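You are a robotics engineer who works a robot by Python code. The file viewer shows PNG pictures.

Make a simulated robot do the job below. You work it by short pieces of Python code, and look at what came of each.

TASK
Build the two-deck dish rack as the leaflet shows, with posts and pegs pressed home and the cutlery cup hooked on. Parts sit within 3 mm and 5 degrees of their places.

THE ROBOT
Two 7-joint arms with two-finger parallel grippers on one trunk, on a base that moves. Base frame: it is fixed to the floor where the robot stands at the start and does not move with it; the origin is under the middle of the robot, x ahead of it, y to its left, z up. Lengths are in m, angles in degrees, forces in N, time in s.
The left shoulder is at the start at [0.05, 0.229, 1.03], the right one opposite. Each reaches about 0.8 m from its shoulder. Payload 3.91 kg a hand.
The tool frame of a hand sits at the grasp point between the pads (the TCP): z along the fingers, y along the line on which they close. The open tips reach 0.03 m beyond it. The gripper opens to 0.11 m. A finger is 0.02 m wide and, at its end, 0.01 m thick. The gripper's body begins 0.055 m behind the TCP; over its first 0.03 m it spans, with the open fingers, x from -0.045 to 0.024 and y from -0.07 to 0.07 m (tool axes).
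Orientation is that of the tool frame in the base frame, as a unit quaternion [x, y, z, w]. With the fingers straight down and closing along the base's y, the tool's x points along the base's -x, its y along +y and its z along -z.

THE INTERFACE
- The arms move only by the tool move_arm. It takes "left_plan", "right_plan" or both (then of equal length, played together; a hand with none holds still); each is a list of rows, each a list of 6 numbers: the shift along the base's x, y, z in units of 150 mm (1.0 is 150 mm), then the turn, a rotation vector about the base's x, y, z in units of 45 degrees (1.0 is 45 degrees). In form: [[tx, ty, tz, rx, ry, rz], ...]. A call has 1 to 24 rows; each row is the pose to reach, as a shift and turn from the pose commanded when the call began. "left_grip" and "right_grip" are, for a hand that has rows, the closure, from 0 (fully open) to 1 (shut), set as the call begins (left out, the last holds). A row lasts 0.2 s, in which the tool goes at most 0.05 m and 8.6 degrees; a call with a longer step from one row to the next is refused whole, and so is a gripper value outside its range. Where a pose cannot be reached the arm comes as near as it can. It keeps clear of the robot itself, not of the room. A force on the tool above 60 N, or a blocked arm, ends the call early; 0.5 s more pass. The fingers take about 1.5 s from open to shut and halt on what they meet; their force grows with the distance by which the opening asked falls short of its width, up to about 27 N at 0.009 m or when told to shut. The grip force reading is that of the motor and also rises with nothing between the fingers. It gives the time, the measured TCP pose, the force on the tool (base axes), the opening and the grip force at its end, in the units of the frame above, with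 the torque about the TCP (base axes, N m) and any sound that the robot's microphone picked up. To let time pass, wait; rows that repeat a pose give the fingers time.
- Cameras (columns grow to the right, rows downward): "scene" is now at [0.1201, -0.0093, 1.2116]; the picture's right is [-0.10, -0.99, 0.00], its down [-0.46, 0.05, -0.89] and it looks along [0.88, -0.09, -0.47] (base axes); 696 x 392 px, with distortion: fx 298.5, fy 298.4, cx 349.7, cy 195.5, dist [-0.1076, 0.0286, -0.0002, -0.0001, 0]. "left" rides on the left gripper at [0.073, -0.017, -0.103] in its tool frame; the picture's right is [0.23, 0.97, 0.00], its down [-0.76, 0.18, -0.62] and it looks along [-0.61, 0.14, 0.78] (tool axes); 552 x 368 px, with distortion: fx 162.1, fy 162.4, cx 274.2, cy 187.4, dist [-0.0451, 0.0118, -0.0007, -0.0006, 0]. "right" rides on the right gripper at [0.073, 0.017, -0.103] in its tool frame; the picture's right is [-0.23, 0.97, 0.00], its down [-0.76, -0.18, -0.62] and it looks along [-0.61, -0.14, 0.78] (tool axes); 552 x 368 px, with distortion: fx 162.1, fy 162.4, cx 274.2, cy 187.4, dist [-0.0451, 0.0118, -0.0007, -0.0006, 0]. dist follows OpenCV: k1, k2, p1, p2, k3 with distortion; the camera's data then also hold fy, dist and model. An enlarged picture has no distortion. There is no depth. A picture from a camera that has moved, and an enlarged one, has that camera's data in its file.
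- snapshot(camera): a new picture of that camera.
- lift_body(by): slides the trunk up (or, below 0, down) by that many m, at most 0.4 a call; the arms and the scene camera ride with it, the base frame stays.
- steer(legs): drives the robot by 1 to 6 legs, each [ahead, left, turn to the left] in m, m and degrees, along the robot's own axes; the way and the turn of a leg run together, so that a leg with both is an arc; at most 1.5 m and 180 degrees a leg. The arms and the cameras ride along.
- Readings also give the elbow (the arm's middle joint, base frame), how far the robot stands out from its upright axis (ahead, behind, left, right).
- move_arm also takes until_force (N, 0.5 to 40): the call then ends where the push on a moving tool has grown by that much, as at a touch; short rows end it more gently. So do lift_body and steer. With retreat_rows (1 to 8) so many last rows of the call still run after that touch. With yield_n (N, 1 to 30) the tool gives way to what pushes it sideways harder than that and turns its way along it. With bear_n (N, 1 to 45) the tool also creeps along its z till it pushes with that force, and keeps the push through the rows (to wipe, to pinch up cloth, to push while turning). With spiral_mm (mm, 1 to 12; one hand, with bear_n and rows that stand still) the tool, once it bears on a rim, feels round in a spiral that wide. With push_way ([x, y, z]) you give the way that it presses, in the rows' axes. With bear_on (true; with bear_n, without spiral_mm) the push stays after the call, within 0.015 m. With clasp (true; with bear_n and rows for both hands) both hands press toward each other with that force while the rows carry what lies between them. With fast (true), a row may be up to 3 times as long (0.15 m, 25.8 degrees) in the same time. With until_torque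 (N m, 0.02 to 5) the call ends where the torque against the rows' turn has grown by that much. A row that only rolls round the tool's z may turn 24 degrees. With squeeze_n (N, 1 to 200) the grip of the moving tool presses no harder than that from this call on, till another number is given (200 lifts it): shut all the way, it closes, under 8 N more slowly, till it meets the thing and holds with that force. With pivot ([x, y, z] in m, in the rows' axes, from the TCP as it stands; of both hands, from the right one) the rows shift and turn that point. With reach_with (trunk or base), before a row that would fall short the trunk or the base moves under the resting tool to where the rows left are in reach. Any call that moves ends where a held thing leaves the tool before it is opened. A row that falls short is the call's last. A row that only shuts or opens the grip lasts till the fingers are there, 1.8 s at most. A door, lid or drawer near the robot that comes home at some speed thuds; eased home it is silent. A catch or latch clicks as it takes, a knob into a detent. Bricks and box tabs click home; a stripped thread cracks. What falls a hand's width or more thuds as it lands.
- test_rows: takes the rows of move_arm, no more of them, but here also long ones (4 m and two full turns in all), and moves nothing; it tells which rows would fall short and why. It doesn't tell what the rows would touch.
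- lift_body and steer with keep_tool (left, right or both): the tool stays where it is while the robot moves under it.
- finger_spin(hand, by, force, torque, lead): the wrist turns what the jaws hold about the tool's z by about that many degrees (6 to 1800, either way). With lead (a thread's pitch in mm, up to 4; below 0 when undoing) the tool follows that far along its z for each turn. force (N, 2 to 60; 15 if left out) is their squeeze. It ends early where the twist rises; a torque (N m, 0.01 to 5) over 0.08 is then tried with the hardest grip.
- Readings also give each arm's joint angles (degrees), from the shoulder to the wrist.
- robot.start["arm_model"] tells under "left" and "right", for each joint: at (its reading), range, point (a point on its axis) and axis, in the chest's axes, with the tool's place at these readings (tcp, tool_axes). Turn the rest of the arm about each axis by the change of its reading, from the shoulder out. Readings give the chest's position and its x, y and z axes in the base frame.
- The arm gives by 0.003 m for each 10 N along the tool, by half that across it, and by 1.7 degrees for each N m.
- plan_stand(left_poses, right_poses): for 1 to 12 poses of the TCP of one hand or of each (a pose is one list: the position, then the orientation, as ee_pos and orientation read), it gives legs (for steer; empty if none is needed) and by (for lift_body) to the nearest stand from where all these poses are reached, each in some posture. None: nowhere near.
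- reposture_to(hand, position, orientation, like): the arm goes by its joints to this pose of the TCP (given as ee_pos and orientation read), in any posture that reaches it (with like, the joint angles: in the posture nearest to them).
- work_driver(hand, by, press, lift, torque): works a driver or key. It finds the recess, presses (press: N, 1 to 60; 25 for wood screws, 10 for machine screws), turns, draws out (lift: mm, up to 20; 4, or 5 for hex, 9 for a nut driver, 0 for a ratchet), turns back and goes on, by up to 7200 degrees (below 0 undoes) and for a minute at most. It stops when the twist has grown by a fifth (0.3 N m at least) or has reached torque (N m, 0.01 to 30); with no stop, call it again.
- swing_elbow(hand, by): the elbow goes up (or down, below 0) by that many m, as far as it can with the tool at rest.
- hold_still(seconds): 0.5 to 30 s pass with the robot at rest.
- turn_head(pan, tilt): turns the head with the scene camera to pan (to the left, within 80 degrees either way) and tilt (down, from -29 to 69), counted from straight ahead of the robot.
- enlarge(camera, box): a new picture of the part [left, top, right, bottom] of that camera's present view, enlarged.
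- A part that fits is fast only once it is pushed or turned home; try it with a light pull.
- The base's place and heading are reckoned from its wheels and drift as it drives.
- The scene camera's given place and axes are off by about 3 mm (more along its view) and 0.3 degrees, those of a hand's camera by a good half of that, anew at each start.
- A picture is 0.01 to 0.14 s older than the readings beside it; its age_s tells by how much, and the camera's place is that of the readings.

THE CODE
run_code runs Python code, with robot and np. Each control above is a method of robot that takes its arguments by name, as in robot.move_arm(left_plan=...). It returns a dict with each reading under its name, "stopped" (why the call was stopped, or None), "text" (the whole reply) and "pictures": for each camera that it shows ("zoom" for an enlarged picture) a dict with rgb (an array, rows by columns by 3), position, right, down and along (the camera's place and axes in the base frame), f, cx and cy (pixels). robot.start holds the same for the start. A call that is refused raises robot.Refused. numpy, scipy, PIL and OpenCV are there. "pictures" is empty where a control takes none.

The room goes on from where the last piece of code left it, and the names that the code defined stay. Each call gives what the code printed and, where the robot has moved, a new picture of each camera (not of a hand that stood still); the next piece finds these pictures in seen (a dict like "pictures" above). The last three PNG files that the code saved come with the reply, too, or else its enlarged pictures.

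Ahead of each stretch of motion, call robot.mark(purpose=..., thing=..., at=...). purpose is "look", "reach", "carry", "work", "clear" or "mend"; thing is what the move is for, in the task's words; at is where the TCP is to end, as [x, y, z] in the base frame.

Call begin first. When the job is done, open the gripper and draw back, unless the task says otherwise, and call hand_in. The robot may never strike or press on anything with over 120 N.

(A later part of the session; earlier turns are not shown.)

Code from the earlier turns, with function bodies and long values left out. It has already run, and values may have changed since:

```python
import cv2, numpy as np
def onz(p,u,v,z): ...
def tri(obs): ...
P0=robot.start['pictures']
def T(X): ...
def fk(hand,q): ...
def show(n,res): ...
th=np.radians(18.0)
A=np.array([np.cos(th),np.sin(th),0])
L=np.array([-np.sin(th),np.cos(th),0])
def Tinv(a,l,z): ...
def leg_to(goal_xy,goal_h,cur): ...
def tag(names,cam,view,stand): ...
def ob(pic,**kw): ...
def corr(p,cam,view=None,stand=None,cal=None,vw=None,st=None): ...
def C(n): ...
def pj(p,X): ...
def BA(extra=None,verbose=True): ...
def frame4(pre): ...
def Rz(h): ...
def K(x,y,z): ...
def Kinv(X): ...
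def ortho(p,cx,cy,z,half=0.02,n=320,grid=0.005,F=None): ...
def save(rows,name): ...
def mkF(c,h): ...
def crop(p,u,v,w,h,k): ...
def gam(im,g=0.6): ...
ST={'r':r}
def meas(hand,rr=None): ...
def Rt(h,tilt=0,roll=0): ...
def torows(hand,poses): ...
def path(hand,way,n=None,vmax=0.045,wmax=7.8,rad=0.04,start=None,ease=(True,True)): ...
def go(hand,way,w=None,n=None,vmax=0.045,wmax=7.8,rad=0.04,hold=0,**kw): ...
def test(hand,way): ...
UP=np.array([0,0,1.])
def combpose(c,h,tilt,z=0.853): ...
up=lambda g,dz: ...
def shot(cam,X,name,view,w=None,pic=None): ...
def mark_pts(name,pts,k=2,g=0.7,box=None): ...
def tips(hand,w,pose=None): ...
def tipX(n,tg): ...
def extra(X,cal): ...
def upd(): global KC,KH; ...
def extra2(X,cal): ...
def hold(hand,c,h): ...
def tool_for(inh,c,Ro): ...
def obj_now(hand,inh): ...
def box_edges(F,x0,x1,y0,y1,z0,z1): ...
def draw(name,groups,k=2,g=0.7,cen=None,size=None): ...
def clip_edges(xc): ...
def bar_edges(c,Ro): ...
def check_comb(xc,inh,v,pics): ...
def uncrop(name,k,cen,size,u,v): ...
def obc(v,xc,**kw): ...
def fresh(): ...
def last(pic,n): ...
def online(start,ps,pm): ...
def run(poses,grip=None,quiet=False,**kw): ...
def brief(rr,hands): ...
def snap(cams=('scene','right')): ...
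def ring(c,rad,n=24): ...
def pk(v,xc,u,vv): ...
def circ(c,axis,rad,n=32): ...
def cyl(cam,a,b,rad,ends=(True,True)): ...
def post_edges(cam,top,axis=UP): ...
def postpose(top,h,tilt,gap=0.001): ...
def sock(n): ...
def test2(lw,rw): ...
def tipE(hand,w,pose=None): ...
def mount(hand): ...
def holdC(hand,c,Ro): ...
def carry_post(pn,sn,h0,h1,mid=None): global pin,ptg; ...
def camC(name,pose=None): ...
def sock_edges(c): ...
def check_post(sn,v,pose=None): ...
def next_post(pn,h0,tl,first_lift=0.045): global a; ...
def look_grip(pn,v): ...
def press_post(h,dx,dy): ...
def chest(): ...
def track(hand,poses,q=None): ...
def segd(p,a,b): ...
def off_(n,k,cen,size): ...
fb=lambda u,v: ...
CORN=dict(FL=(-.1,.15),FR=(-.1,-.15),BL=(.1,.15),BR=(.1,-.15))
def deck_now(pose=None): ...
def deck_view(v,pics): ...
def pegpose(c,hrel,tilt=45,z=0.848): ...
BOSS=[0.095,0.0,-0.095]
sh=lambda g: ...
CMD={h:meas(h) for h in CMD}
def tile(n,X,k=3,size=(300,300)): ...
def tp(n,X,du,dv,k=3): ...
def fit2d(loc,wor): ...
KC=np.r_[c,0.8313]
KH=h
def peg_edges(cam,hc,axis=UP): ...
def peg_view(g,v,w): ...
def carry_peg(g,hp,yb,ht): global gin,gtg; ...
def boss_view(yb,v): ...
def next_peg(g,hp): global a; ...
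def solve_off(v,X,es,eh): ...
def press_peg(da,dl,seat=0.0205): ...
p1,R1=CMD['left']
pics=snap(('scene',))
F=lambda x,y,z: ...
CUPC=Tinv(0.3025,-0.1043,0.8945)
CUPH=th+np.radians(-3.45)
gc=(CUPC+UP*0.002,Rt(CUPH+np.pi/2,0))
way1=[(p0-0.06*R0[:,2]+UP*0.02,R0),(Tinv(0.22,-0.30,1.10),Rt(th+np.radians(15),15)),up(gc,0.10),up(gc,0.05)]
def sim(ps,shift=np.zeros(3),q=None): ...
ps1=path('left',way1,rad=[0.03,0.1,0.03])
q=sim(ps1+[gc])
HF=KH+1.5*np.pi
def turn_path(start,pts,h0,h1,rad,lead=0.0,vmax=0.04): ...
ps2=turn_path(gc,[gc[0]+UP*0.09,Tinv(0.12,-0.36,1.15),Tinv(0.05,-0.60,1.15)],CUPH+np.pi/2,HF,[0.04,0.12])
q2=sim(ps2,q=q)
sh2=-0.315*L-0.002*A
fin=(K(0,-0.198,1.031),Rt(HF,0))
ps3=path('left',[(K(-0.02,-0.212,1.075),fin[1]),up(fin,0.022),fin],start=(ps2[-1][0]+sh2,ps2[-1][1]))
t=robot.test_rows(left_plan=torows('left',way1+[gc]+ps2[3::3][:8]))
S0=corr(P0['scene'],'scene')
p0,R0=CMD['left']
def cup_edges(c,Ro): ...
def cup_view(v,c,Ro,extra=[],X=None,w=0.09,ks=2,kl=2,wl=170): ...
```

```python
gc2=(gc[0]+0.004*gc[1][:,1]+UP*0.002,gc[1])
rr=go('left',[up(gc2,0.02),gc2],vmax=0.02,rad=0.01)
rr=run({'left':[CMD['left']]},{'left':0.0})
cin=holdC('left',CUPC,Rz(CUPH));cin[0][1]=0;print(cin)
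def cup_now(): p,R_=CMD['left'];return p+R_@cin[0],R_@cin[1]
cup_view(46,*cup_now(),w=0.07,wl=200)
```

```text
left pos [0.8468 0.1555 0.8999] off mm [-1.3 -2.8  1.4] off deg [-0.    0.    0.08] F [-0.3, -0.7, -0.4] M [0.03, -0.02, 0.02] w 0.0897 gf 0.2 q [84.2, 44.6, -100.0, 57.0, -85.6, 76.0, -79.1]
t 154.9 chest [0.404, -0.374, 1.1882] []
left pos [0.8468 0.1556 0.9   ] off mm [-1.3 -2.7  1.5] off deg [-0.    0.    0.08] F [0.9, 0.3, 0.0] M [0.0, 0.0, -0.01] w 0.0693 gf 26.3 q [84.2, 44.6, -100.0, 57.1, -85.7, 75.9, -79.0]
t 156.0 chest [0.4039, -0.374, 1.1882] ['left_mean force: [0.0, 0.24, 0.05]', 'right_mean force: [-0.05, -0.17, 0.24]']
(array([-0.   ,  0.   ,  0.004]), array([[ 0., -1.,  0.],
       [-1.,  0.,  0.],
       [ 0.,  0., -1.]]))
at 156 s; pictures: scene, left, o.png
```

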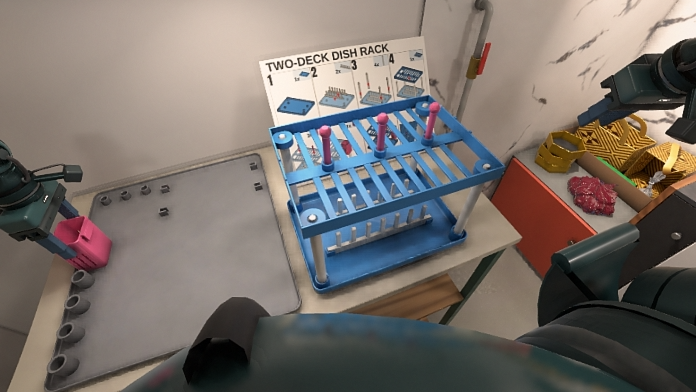

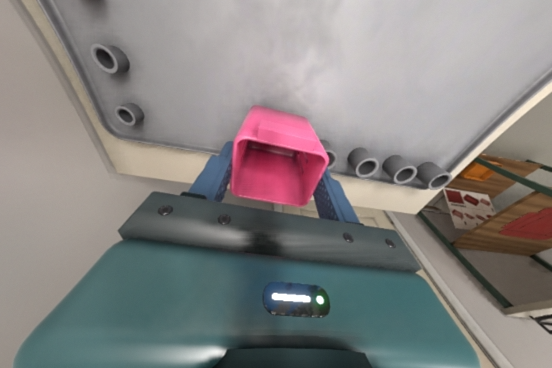

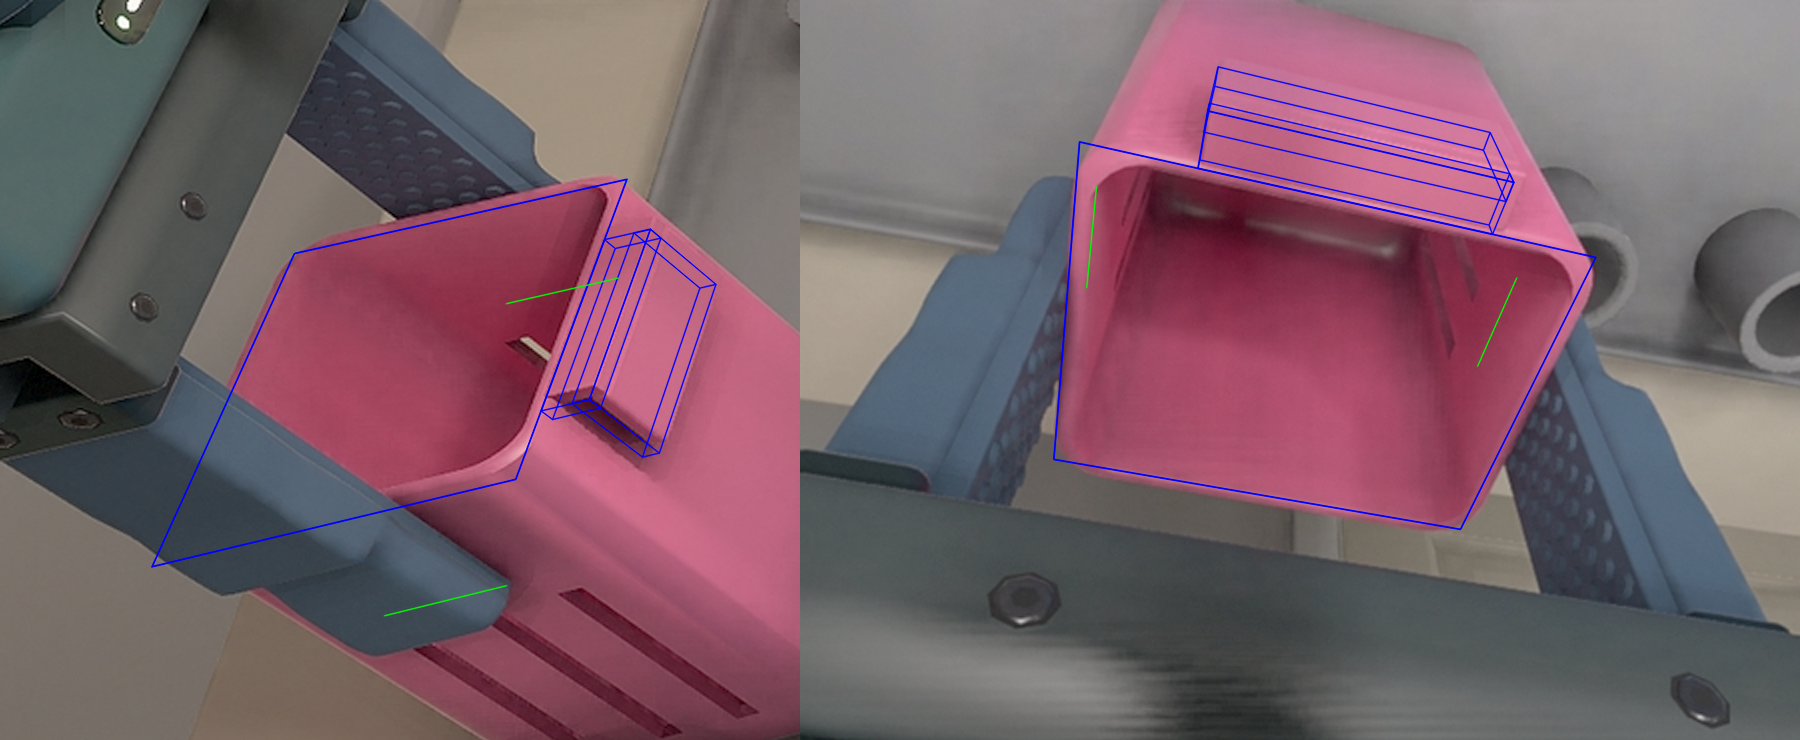

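```python
HM=HF-np.radians(22)
ps2=turn_path(CMD['left'],[CMD['left'][0]+UP*0.09,Tinv(0.12,-0.36,1.152),Tinv(0.05,-0.60,1.152)],CUPH+np.pi/2,HM,[0.04,0.12]);q2=sim(ps2)
t=robot.test_rows(left_plan=torows('left',ps2[1::2]+[ps2[-1]]));print(t['text'])
if 'every row' in t['text']:
    robot.mark(purpose='carry',thing='cutlery cup',at=list(K(0,-0.198,1.032)))
    rr=run({'left':ps2})
    if not rr['stopped'] and abs(rr['left_gripper_width']-0.0693)<0.002 and np.linalg.norm(meas('left')[0]-CMD['left'][0])<0.008:
        cur=rr['robot x, y, heading'];goal=np.array([cur[0],cur[1],0])+sh2
        rr=robot.steer(legs=[leg_to(goal,cur[2],cur)]);ST['r']=rr;print(rr['text'])
```

```text
25 min [  85.   -5. -100.   58.  -86.   77.  -79.] max [124.  51. -94. 105. -55.  96. 155.] err 0.0002 elbow z min 1.165
every row is in reach
left pos [ 0.7655 -0.3928  1.153 ] off mm [ 0.5 -2.6  1. ] off deg [ 0.17  0.15 -0.02] F [0.8, -0.6, -0.7] M [-0.02, -0.04, 0.01] w 0.0693 gf 26.6 q [125.1, -5.2, -97.8, 84.6, -53.8, 83.9, 154.2]
t 161.9 chest [0.4029, -0.3755, 1.1886] []
t: 165.3
left_ee_pos: [0.8589, -0.6961, 1.1511]
left_orientation: [0.741, 0.672, -0.001, -0.001]
left_force: [0.0, -0.1, -0.9]
left_moment: [-0.02, 0.01, 0.01]
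left_gripper_width: 0.0693
left_gripper_force: 26.6
left_joint angles: [125.1, -5.0, -97.8, 84.9, -53.9, 83.8, 154.2]
left_elbow: [0.7393, -0.4185, 1.3621]
right_ee_pos: [0.9733, -1.1312, 1.0917]
right_orientation: [0.005, 0.966, -0.001, 0.259]
right_force: [-0.5, 0.5, -0.3]
right_moment: [-0.02, 0.03, -0.01]
right_gripper_width: 0.0315
right_gripper_force: 0.0
right_joint angles: [122.7, 112.0, -99.2, 112.6, -101.4, 85.2, -164.5]
right_elbow: [0.6066, -1.1901, 1.1319]
trunk travel left (down, up): [-0.409, 0.094]
robot x, y, heading: [0.4981, -0.6746, 15.3]
stands out: [0.404, 0.295, 0.295, 0.617]
chest position: [0.4972, -0.677, 1.1891]
chest axes: [[0.9637, 0.2668, 0.0001], [-0.2668, 0.9637, -0.0003], [-0.0002, 0.0003, 1.0]]
head pan, tilt: [-20.0, 48.1]
stops so far: 1
at 165 s; pictures: scene, right, left
```

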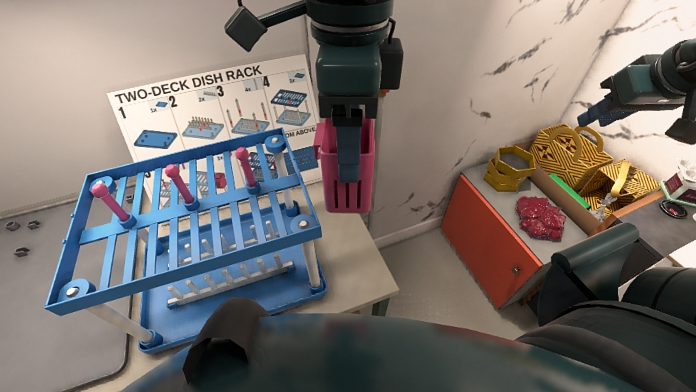

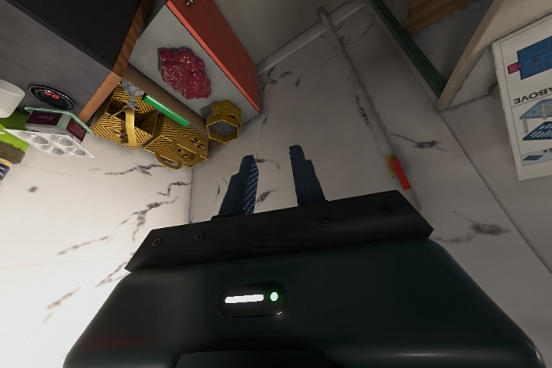

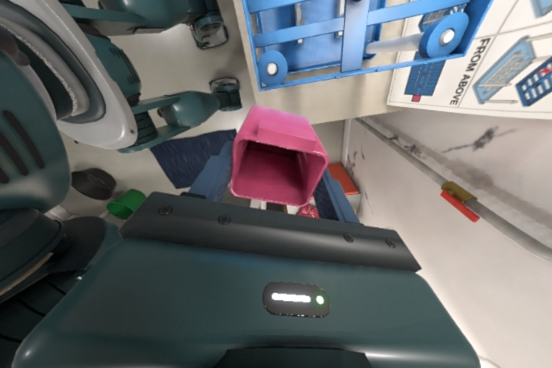

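```python
CMD={h:meas(h) for h in CMD};CUR=3
pics=snap(('scene','left'))
for n in CORN: shot('scene',K(*CORN[n],1.0167),'z'+n,'s47',pic=pics['scene'])
for n in ('FR','BR'): shot('left',K(*CORN[n],1.0167),'zl'+n,'l47',pic=pics['left']);camC('zl'+n)
save([[tile('z'+n,K(*CORN[n],1.0167),2,(340,340)) for n in CORN],[tile('zl'+n,K(*CORN[n],1.0167),2,(340,340)) for n in ('FR','BR')]],'o.png')
```

```text
at 165 s; pictures: o.png
```

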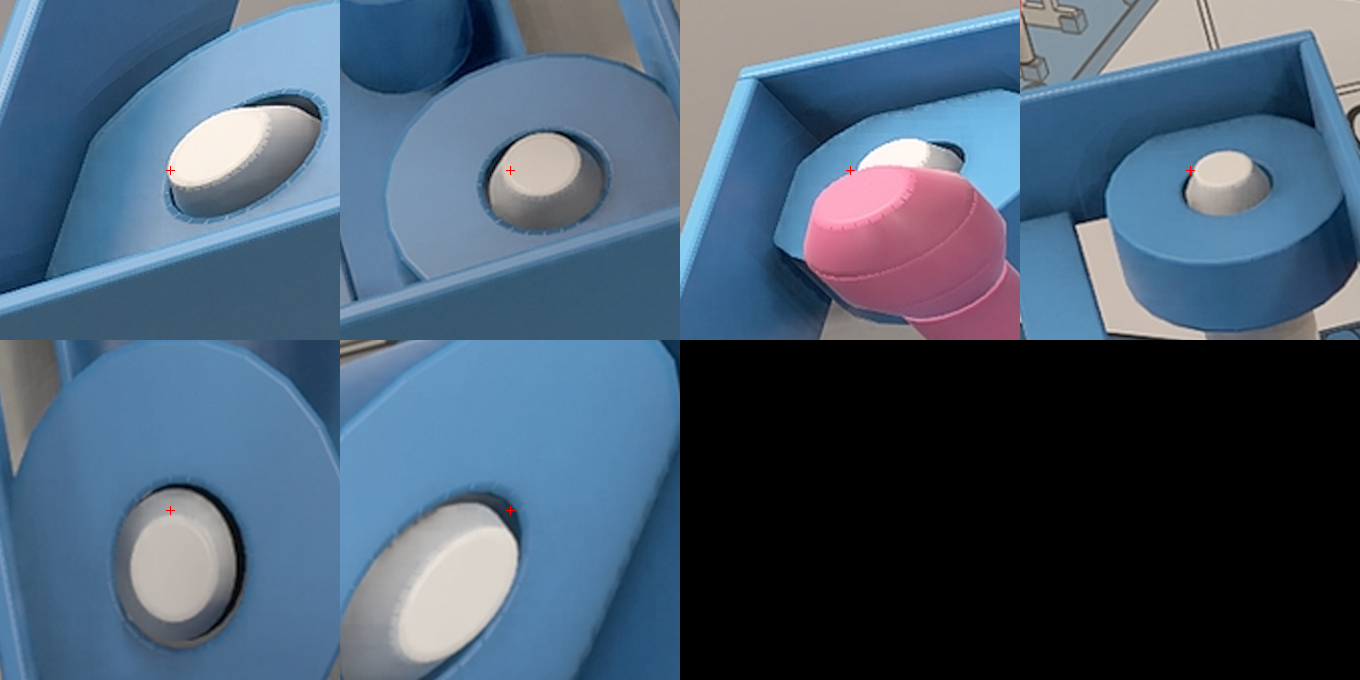

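```python
loc=[];wor=[]
for n,d in dict(FL=(48,-23),FR=(34,-7),BR=(34,-1)).items():
    X=K(*CORN[n],1.0167);loc.append(CORN[n]);wor.append(onz(*tp('z'+n,X,*d,k=2),1.0167))
c,h,e=fit2d(loc,wor);print('scene',c,KC,np.degrees(h),np.degrees(KH),e.round(1))
wl_=[onz(*tp('zl'+n,K(*CORN[n],1.0167),*d,k=2),1.0167) for n,d in dict(FR=(3,58),BR=(-53,83)).items()]
c2,h2,e2=fit2d([CORN['FR'],CORN['BR']],wl_);print('hand',c2,np.degrees(h2),e2.round(1),np.linalg.norm(wl_[0]-wl_[1]));print(wor[1:],wl_)
KC=np.r_[c,0.8313];KH=h;ax=Rz(KH)[:,0];ay=Rz(KH)[:,1]
```

```text
scene [ 0.899  -0.4584] [ 0.8975 -0.4542  0.8313] 16.375484655896603 16.749949246623828 [[ 0.2 -0.2]
 [ 0.5  0.1]
 [-0.7  0.1]]
hand [ 0.898  -0.4591] 16.62410099441672 [[ 0.6  0.2]
 [-0.6 -0.2]] 0.19866378242242796
[array([ 0.8458, -0.6304,  1.0167]), array([ 1.0365, -0.5741,  1.0167])] [array([ 0.8458, -0.6313,  1.0167]), array([ 1.0361, -0.5744,  1.0167])]
at 165 s; pictures: none, as the robot has not moved
```

```python
Rc_=Rz(KH+np.pi+np.radians(0.1))
def cup_at(x,y,z): return tool_for(cin,K(x,y,z),Rc_)
print(Kinv(CMD['left'][0]))
robot.mark(purpose='carry',thing='cutlery cup',at=list(cup_at(0,-0.1982,1.0278)[0]))
way=[cup_at(-0.045,-0.214,1.12),cup_at(0,-0.205,1.075),cup_at(0,-0.2005,1.049)]
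test('left',way)
rr=go('left',way,rad=[0.04,0.015],vmax=0.035)
def rim_edges():
    e=box_edges(K,-.12,.12,-.17,-.1675,1.025,1.025)+[(K(-.12,-.17,0.9987),K(.12,-.17,0.9987))]
    for s in (1,-1): e+=box_edges(K,s*0.022,s*0.028,-.17,-.1675,1.025,1.029)
    return [((255,0,0),e)]
def hook_view(v): cup_view(v,*cup_now(),extra=rim_edges(),X=K(0,-0.169,1.03),w=0.07,ks=2,kl=2,wl=110)
hook_view(48)
```

```text
[-0.1054 -0.2167  1.1511]
every row is in reach
left pos [ 0.9574 -0.6497  1.056 ] off mm [1.9 1.1 3. ] off deg [-0.    0.   -0.31] F [0.3, 0.3, -0.6] M [-0.01, -0.01, 0.04] w 0.0693 gf 26.5 q [113.8, -6.7, -111.5, 71.8, -59.2, 76.4, 161.0]
t 167.1 chest [0.4981, -0.6767, 1.1884] []
at 167 s; pictures: scene, left, o.png
```

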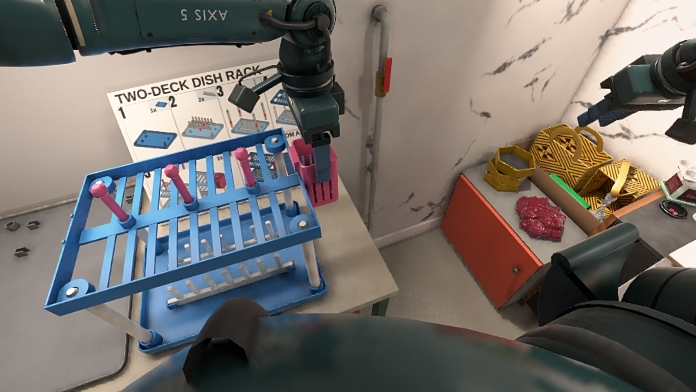

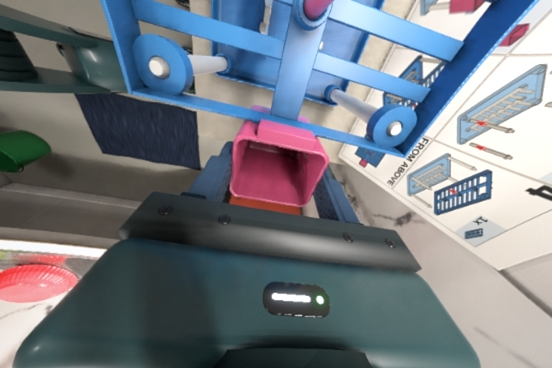

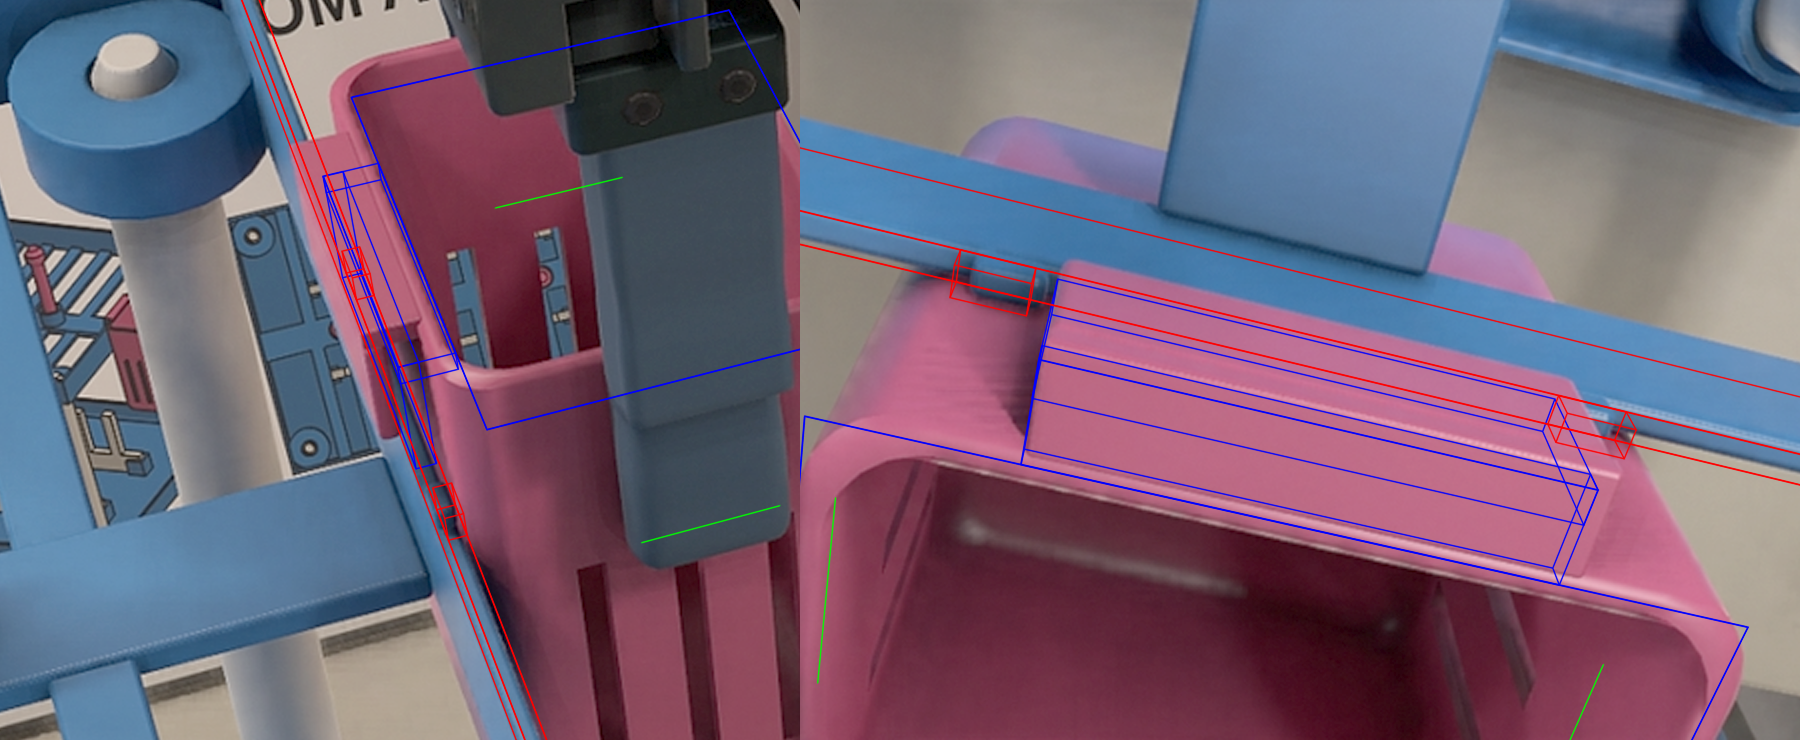

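```python
Xs=K(-0.021,-0.168,1.037);Xa=K(-0.022,-0.168,1.036);Xb=K(0.022,-0.168,1.036)
save([[draw('s48',[],6,g=0.6,cen=Xs,size=(600,900)),draw('l48',[],5,g=0.6,cen=Xa,size=(600,900)),draw('l48',[],5,g=0.6,cen=Xb,size=(600,900))]],'o.png')
```

```text
at 167 s; pictures: o.png
```

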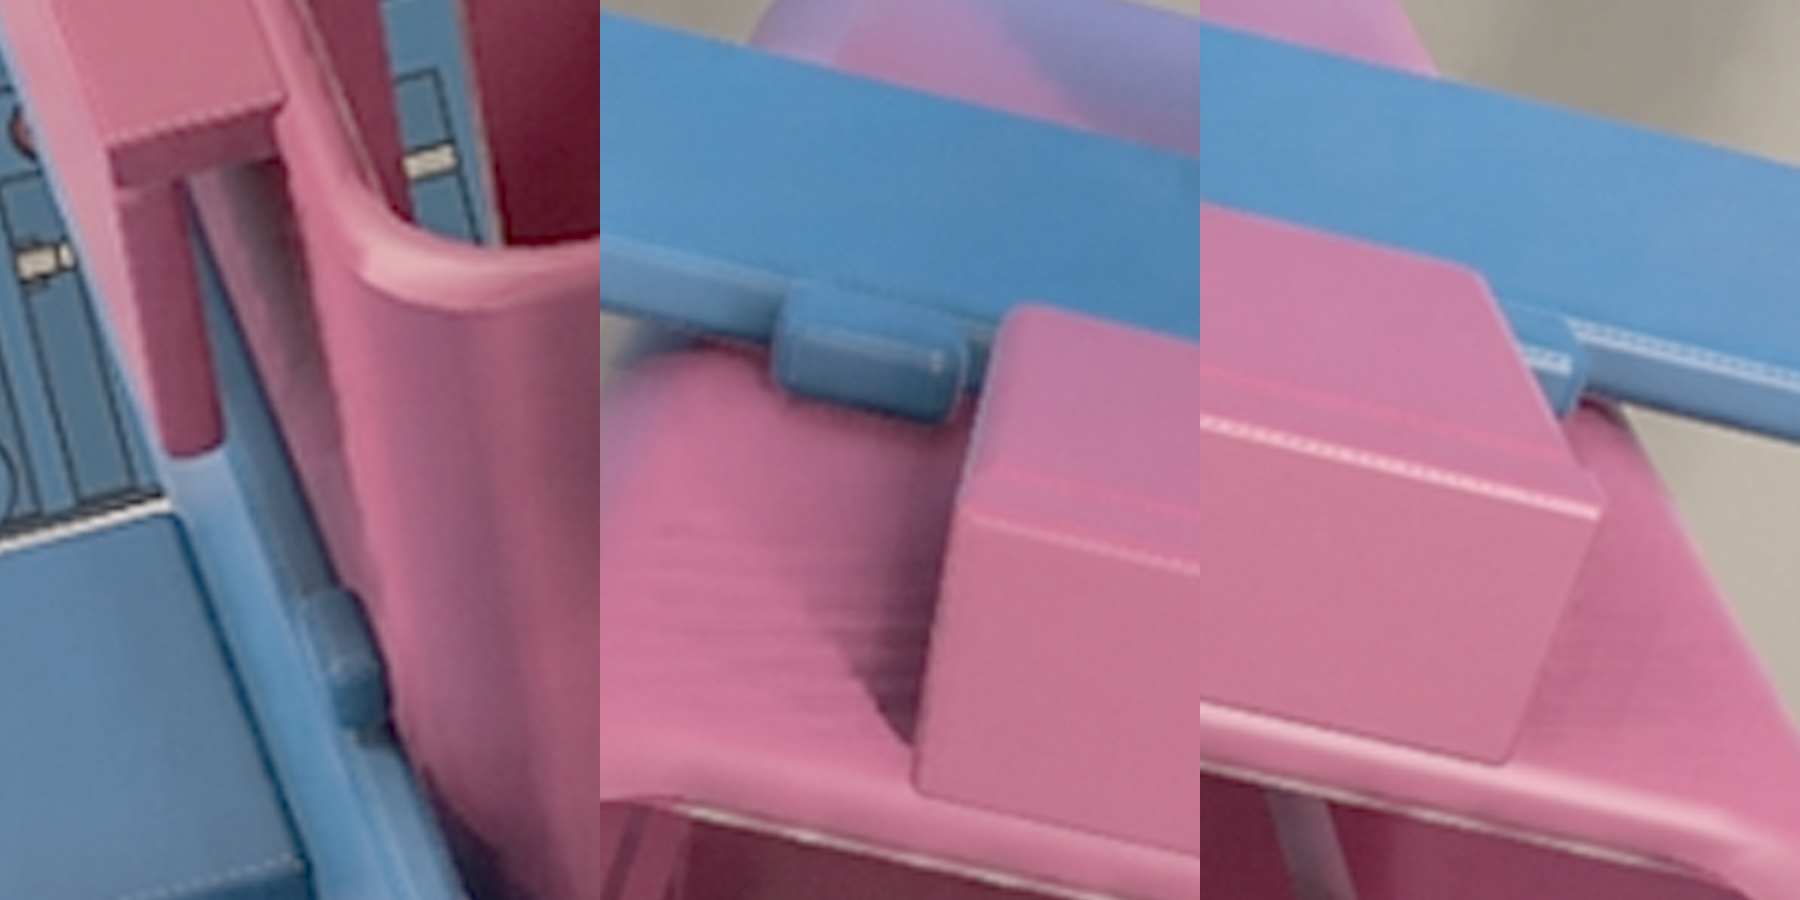

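```python
fs=off_('s48',6,Xs,(600,900));fa=off_('l48',5,Xa,(600,900));fb=off_('l48',5,Xb,(600,900))
Q={}
for n,p1_,p2_ in [('hook top outer',(108,150),(962,512)),('hook top inner',(285,103),(912,790)),('lip bottom outer',(166,461),(1008,297)),('nub top middle',(343,632),(860,378))]:
    X,e=tri([fs(*p1_),fa(*p2_)]);Q[n]=Kinv(X);print(n,Q[n],np.round(e,4))
zt_=Q['hook top outer'][2]
print('far hook top outer',Kinv(onz(*fb(1602,513),zt_)),'far inner',Kinv(onz(*fb(1511,768),zt_)))
zr=Q['nub top middle'][2]-0.004
print('rim edges near',Kinv(onz(*fa(620,250),zr)),Kinv(onz(*fa(620,312),zr)),'far',Kinv(onz(*fb(1750,372),zr)),Kinv(onz(*fb(1750,430),zr)))
zn=Q['nub top middle'][2]
print('near nub ends',Kinv(onz(*fa(775,362),zn)),Kinv(onz(*fa(950,398),zn)),'far nub outer end',Kinv(onz(*fb(1580,392),zn)))
```

```text
hook top outer [-0.0197 -0.1625  1.0551] [0.0002 0.0002]
hook top inner [-0.0197 -0.17    1.0553] [0.0001 0.0001]
lip bottom outer [-0.0197 -0.1624  1.0374] [0.0001 0.0001]
nub top middle [-0.0239 -0.1682  1.029 ] [0.0002 0.0002]
far hook top outer [ 0.0189 -0.1626  1.0551] far inner [ 0.0193 -0.17    1.0551]
rim edges near [-0.032  -0.1675  1.025 ] [-0.0318 -0.1694  1.025 ] far [ 0.0326 -0.1671  1.025 ] [ 0.0335 -0.169   1.025 ]
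near nub ends [-0.0265 -0.1685  1.029 ] [-0.0211 -0.1683  1.029 ] far nub outer end [ 0.026  -0.1678  1.029 ]
at 167 s; pictures: none, as the robot has not moved
```

```python
p1,R1=CMD['left'];d=-0.0003*ay
rr=run({'left':[(p1+d-UP*z,R1) for z in (0.003,0.008,0.013,0.018,0.022,0.025,0.027,0.029)]},until_force=4)
print('down',(CMD['left'][0]-p1)*1000)
hook_view(49)
Xs=K(-0.021,-0.168,1.022)
save([[draw('s49',[],5,g=0.6,cen=Xs,size=(600,740)),draw('l49',[],2,g=0.6)]],'o.png')
```

```text
left pos [ 0.9556 -0.6511  1.0281] off mm [ 0. -0.  0.] off deg [ 0.09 -0.07 -0.31] F [0.3, -0.4, -0.1] M [0.01, 0.01, 0.02] w 0.0693 gf 26.7 q [111.4, -7.3, -113.3, 72.5, -60.8, 73.6, 161.7]
t 169.5 chest [0.498, -0.6766, 1.1883] ["stopped in row 8 (left hand): the force on the tool changed by as much as was asked; the commanded pose now lies on the row's line, as far along as the tool got"]
down [  0.0846  -0.2878 -24.9   ]
at 169 s; pictures: scene, left, o.png
```

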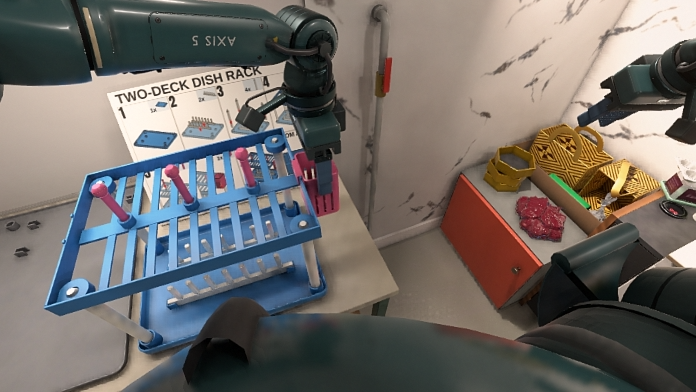

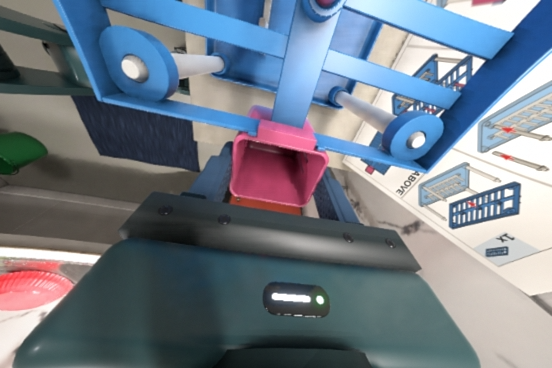

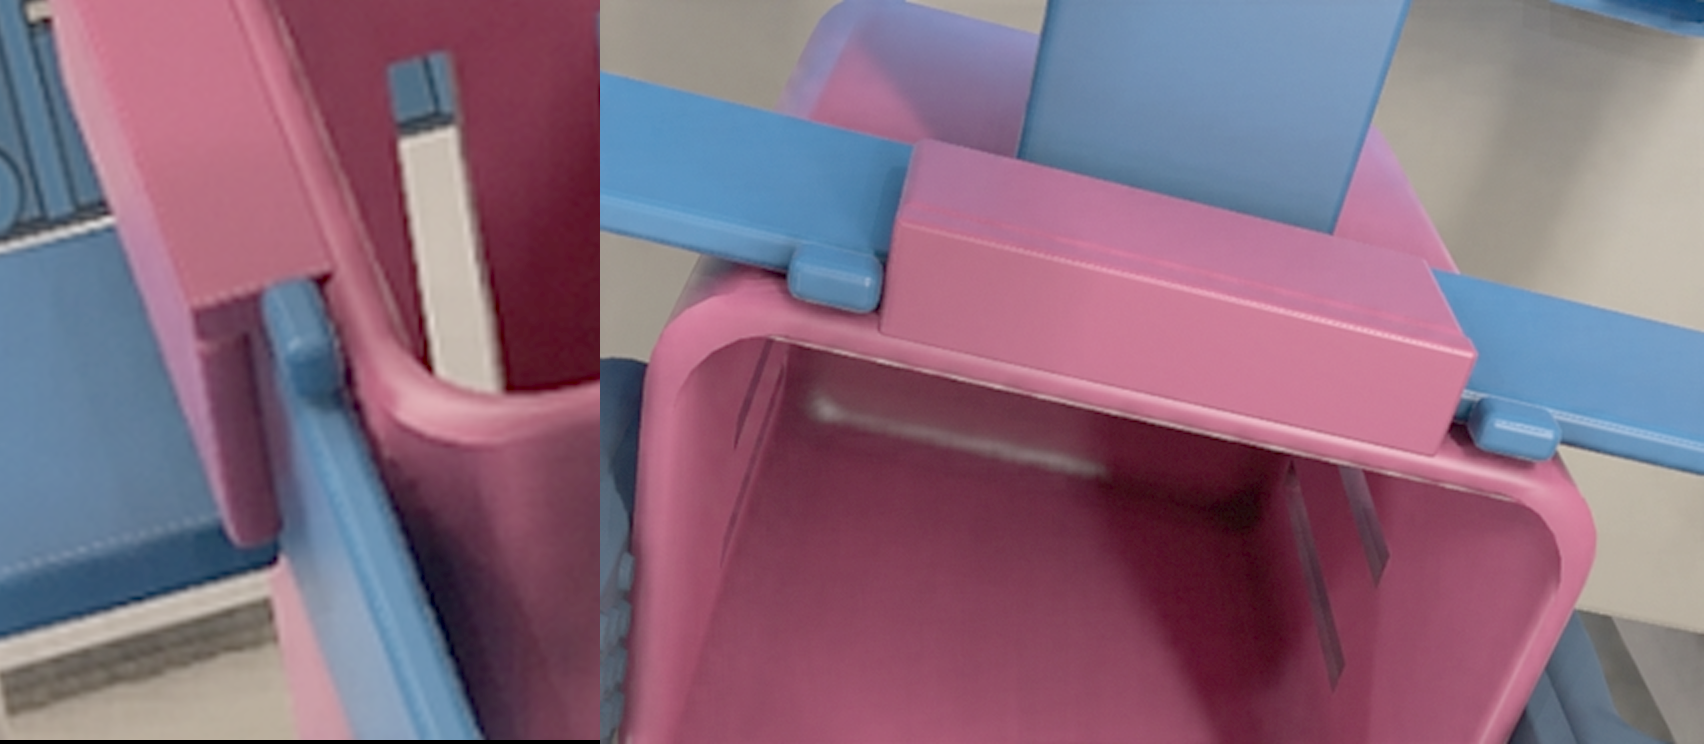

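```python
robot.mark(purpose='clear',thing='cutlery cup',at=list(CMD['left'][0]+UP*0.12))
rr=run({'left':[CMD['left']]},{'left':0.095})
hook_view(50)
save([[draw('s50',[],5,g=0.6,cen=Xs,size=(600,740)),draw('l50',[],2,g=0.6)]],'o.png')
pics=snap(('scene',));shot('scene',K(0,-0.19,0.99),'s50b','s50',pic=pics['scene'],w=170)
save([[draw('s50b',[((0,0,255),box_edges(K,-.035,.035,-.2245,-.1705,1.0278-0.0915,1.0278))],2,g=0.7)]],'f.png')
```

```text
left pos [ 0.9556 -0.6511  1.028 ] off mm [ 0.  -0.  -0.1] off deg [ 0.07  0.09 -0.31] F [-0.6, -1.2, -0.3] M [0.03, -0.01, 0.0] w 0.0954 gf 0.0 q [111.4, -7.3, -113.3, 72.5, -60.8, 73.6, 161.8]
t 170.2 chest [0.498, -0.6766, 1.1884] ['left_mean force: [0.04, -0.32, 0.13]', 'right_mean force: [-0.08, -0.13, -0.01]']
at 170 s; pictures: scene, left, o.png, f.png
```

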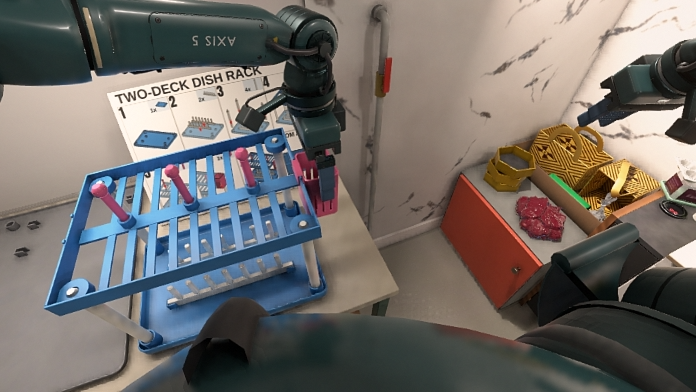

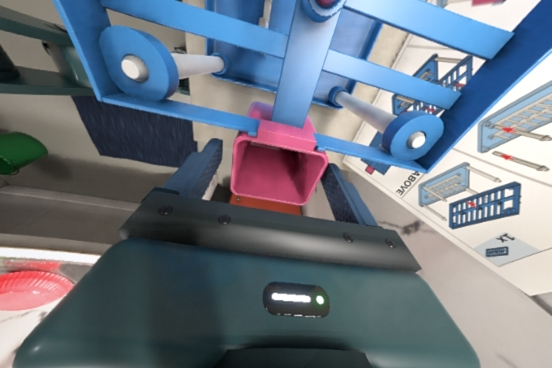

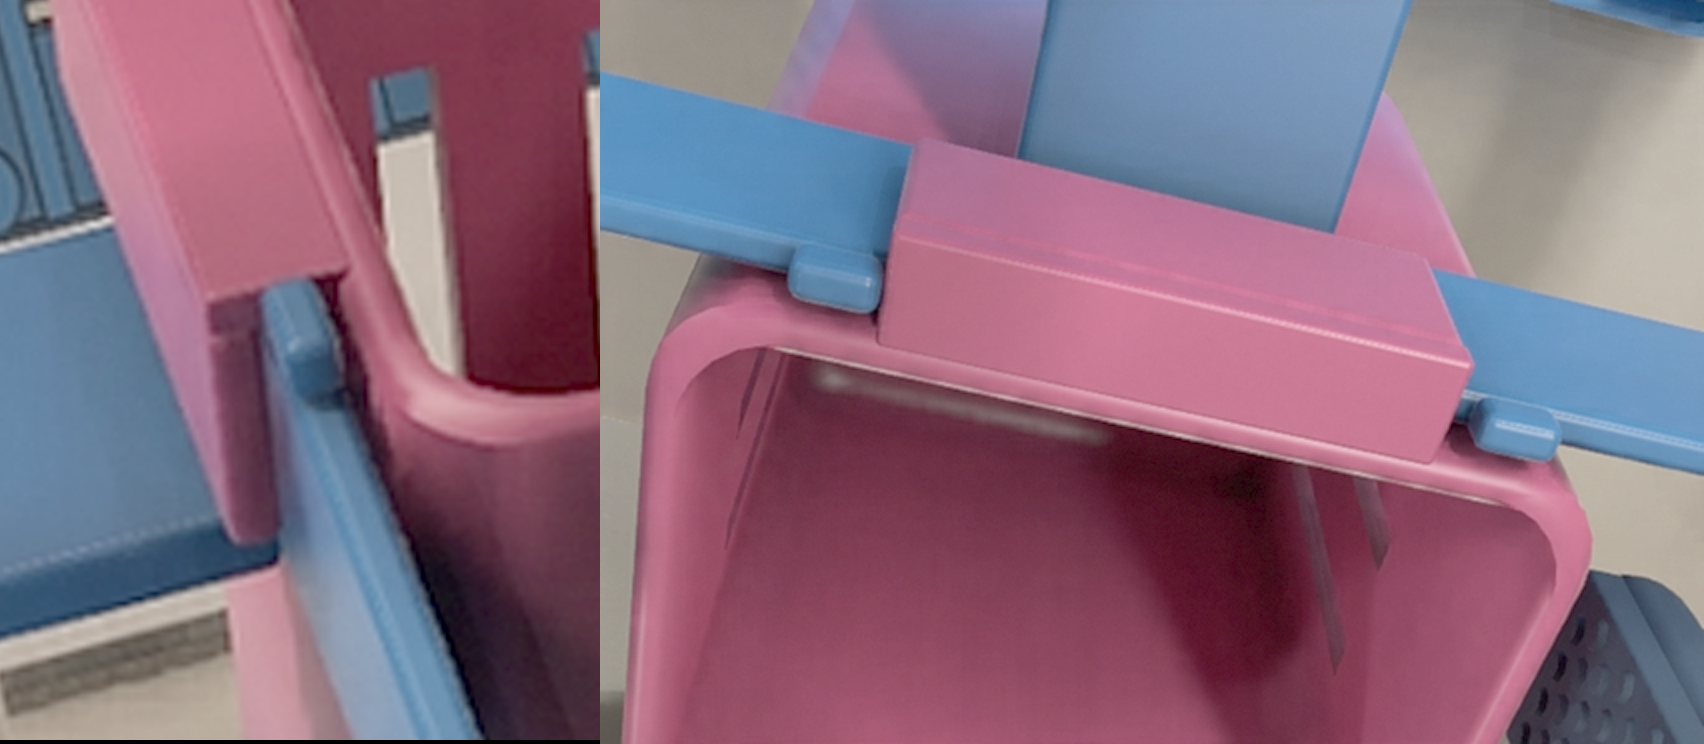

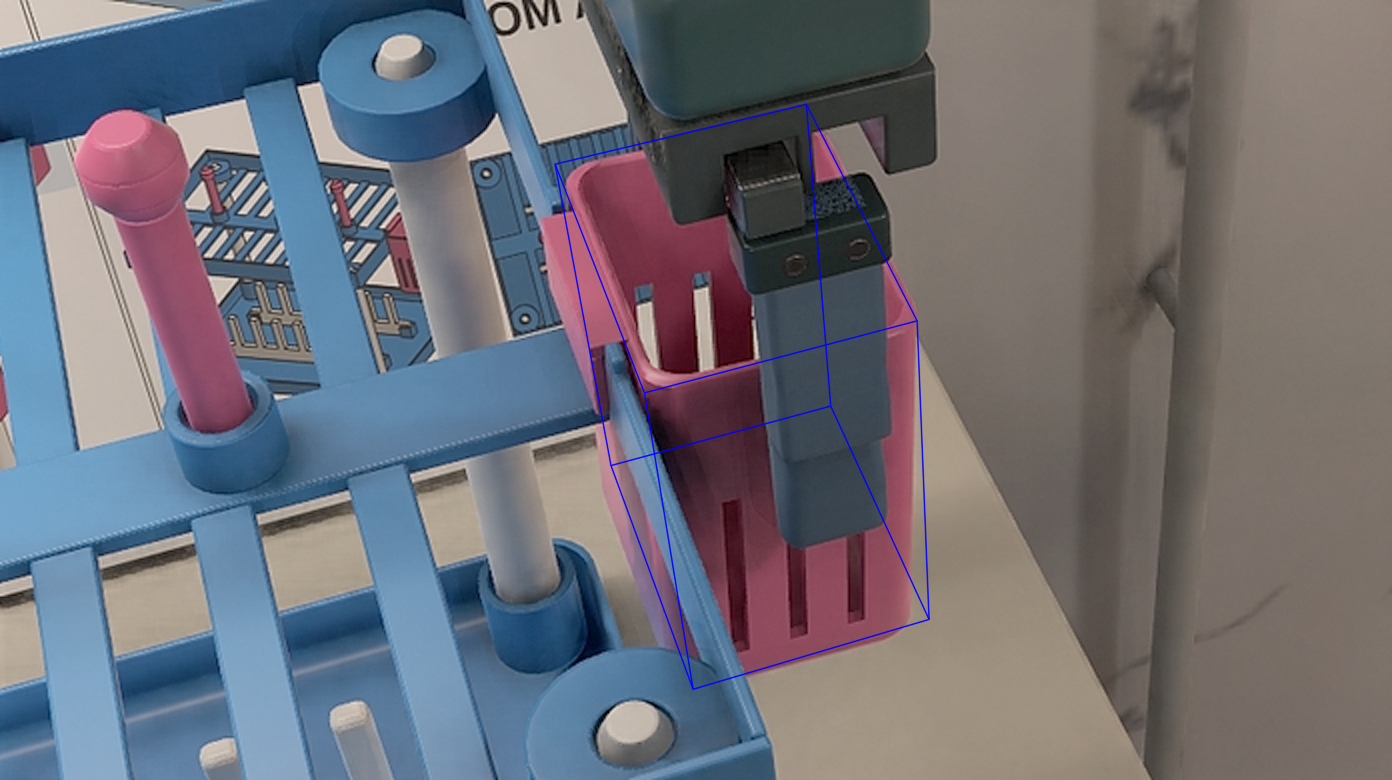

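```python
p0,R0=CMD['left']
end=(K(-0.15,-0.20,1.17),Rt(HF-np.radians(35),0))
test('left',[(p0+UP*0.09,R0),end])
robot.mark(purpose='clear',thing='cutlery cup',at=list(end[0]))
rr=go('left',[(p0+UP*0.10,R0),end],rad=0.045,w=0.11)
pics=snap(('scene','left'))
rows=[]
for n in CORN: shot('scene',K(*CORN[n],1.0167),'F'+n,'s51',pic=pics['scene'])
def cornerG(n,cam):
    x,y=CORN[n];return [((255,0,0),circ(K(x,y,1.0167),UP,0.0045)),((0,255,0),circ(K(x,y,1.0127),UP,0.018))]
rows.append([draw('F'+n,cornerG(n,None),2,cen=K(*CORN[n],1.0167),size=(350,350)) for n in CORN])
r2=[]
for i,y in enumerate(BOSS):
    shot('scene',K(0,y,1.05),f'Fp{i}','s51',pic=pics['scene'],w=130)
    r2.append(draw(f'Fp{i}',[((0,255,0),peg_edges(C(f'Fp{i}')['position'],K(0,y,1.0047+0.0728)))],2,cen=K(0,y,1.05),size=(466,620)))
save(rows+[r2],'o.png')
shot('scene',K(0,0,0.83),'Fc','s51',pic=pics['scene'],w=260)
save([[draw('Fc',[((255,0,0),bar_edges(K(-0.04,0,0.8035),Rz(KH))+bar_edges(K(0.04,0,0.8035),Rz(KH)))],2)]],'f.png')
```

```text
every row is in reach
left pos [ 0.8111 -0.6923  1.1699] off mm [-0.3  0.3 -0.1] off deg [-0.03 -0.16  0.11] F [0.4, 0.2, 0.4] M [-0.01, 0.02, -0.03] w 0.1099 gf 0.1 q [127.8, -1.4, -92.9, 94.1, -52.6, 84.2, 149.0]
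t 172.5 chest [0.4981, -0.6767, 1.1884] []
at 172 s; pictures: scene, left, o.png, f.png
```

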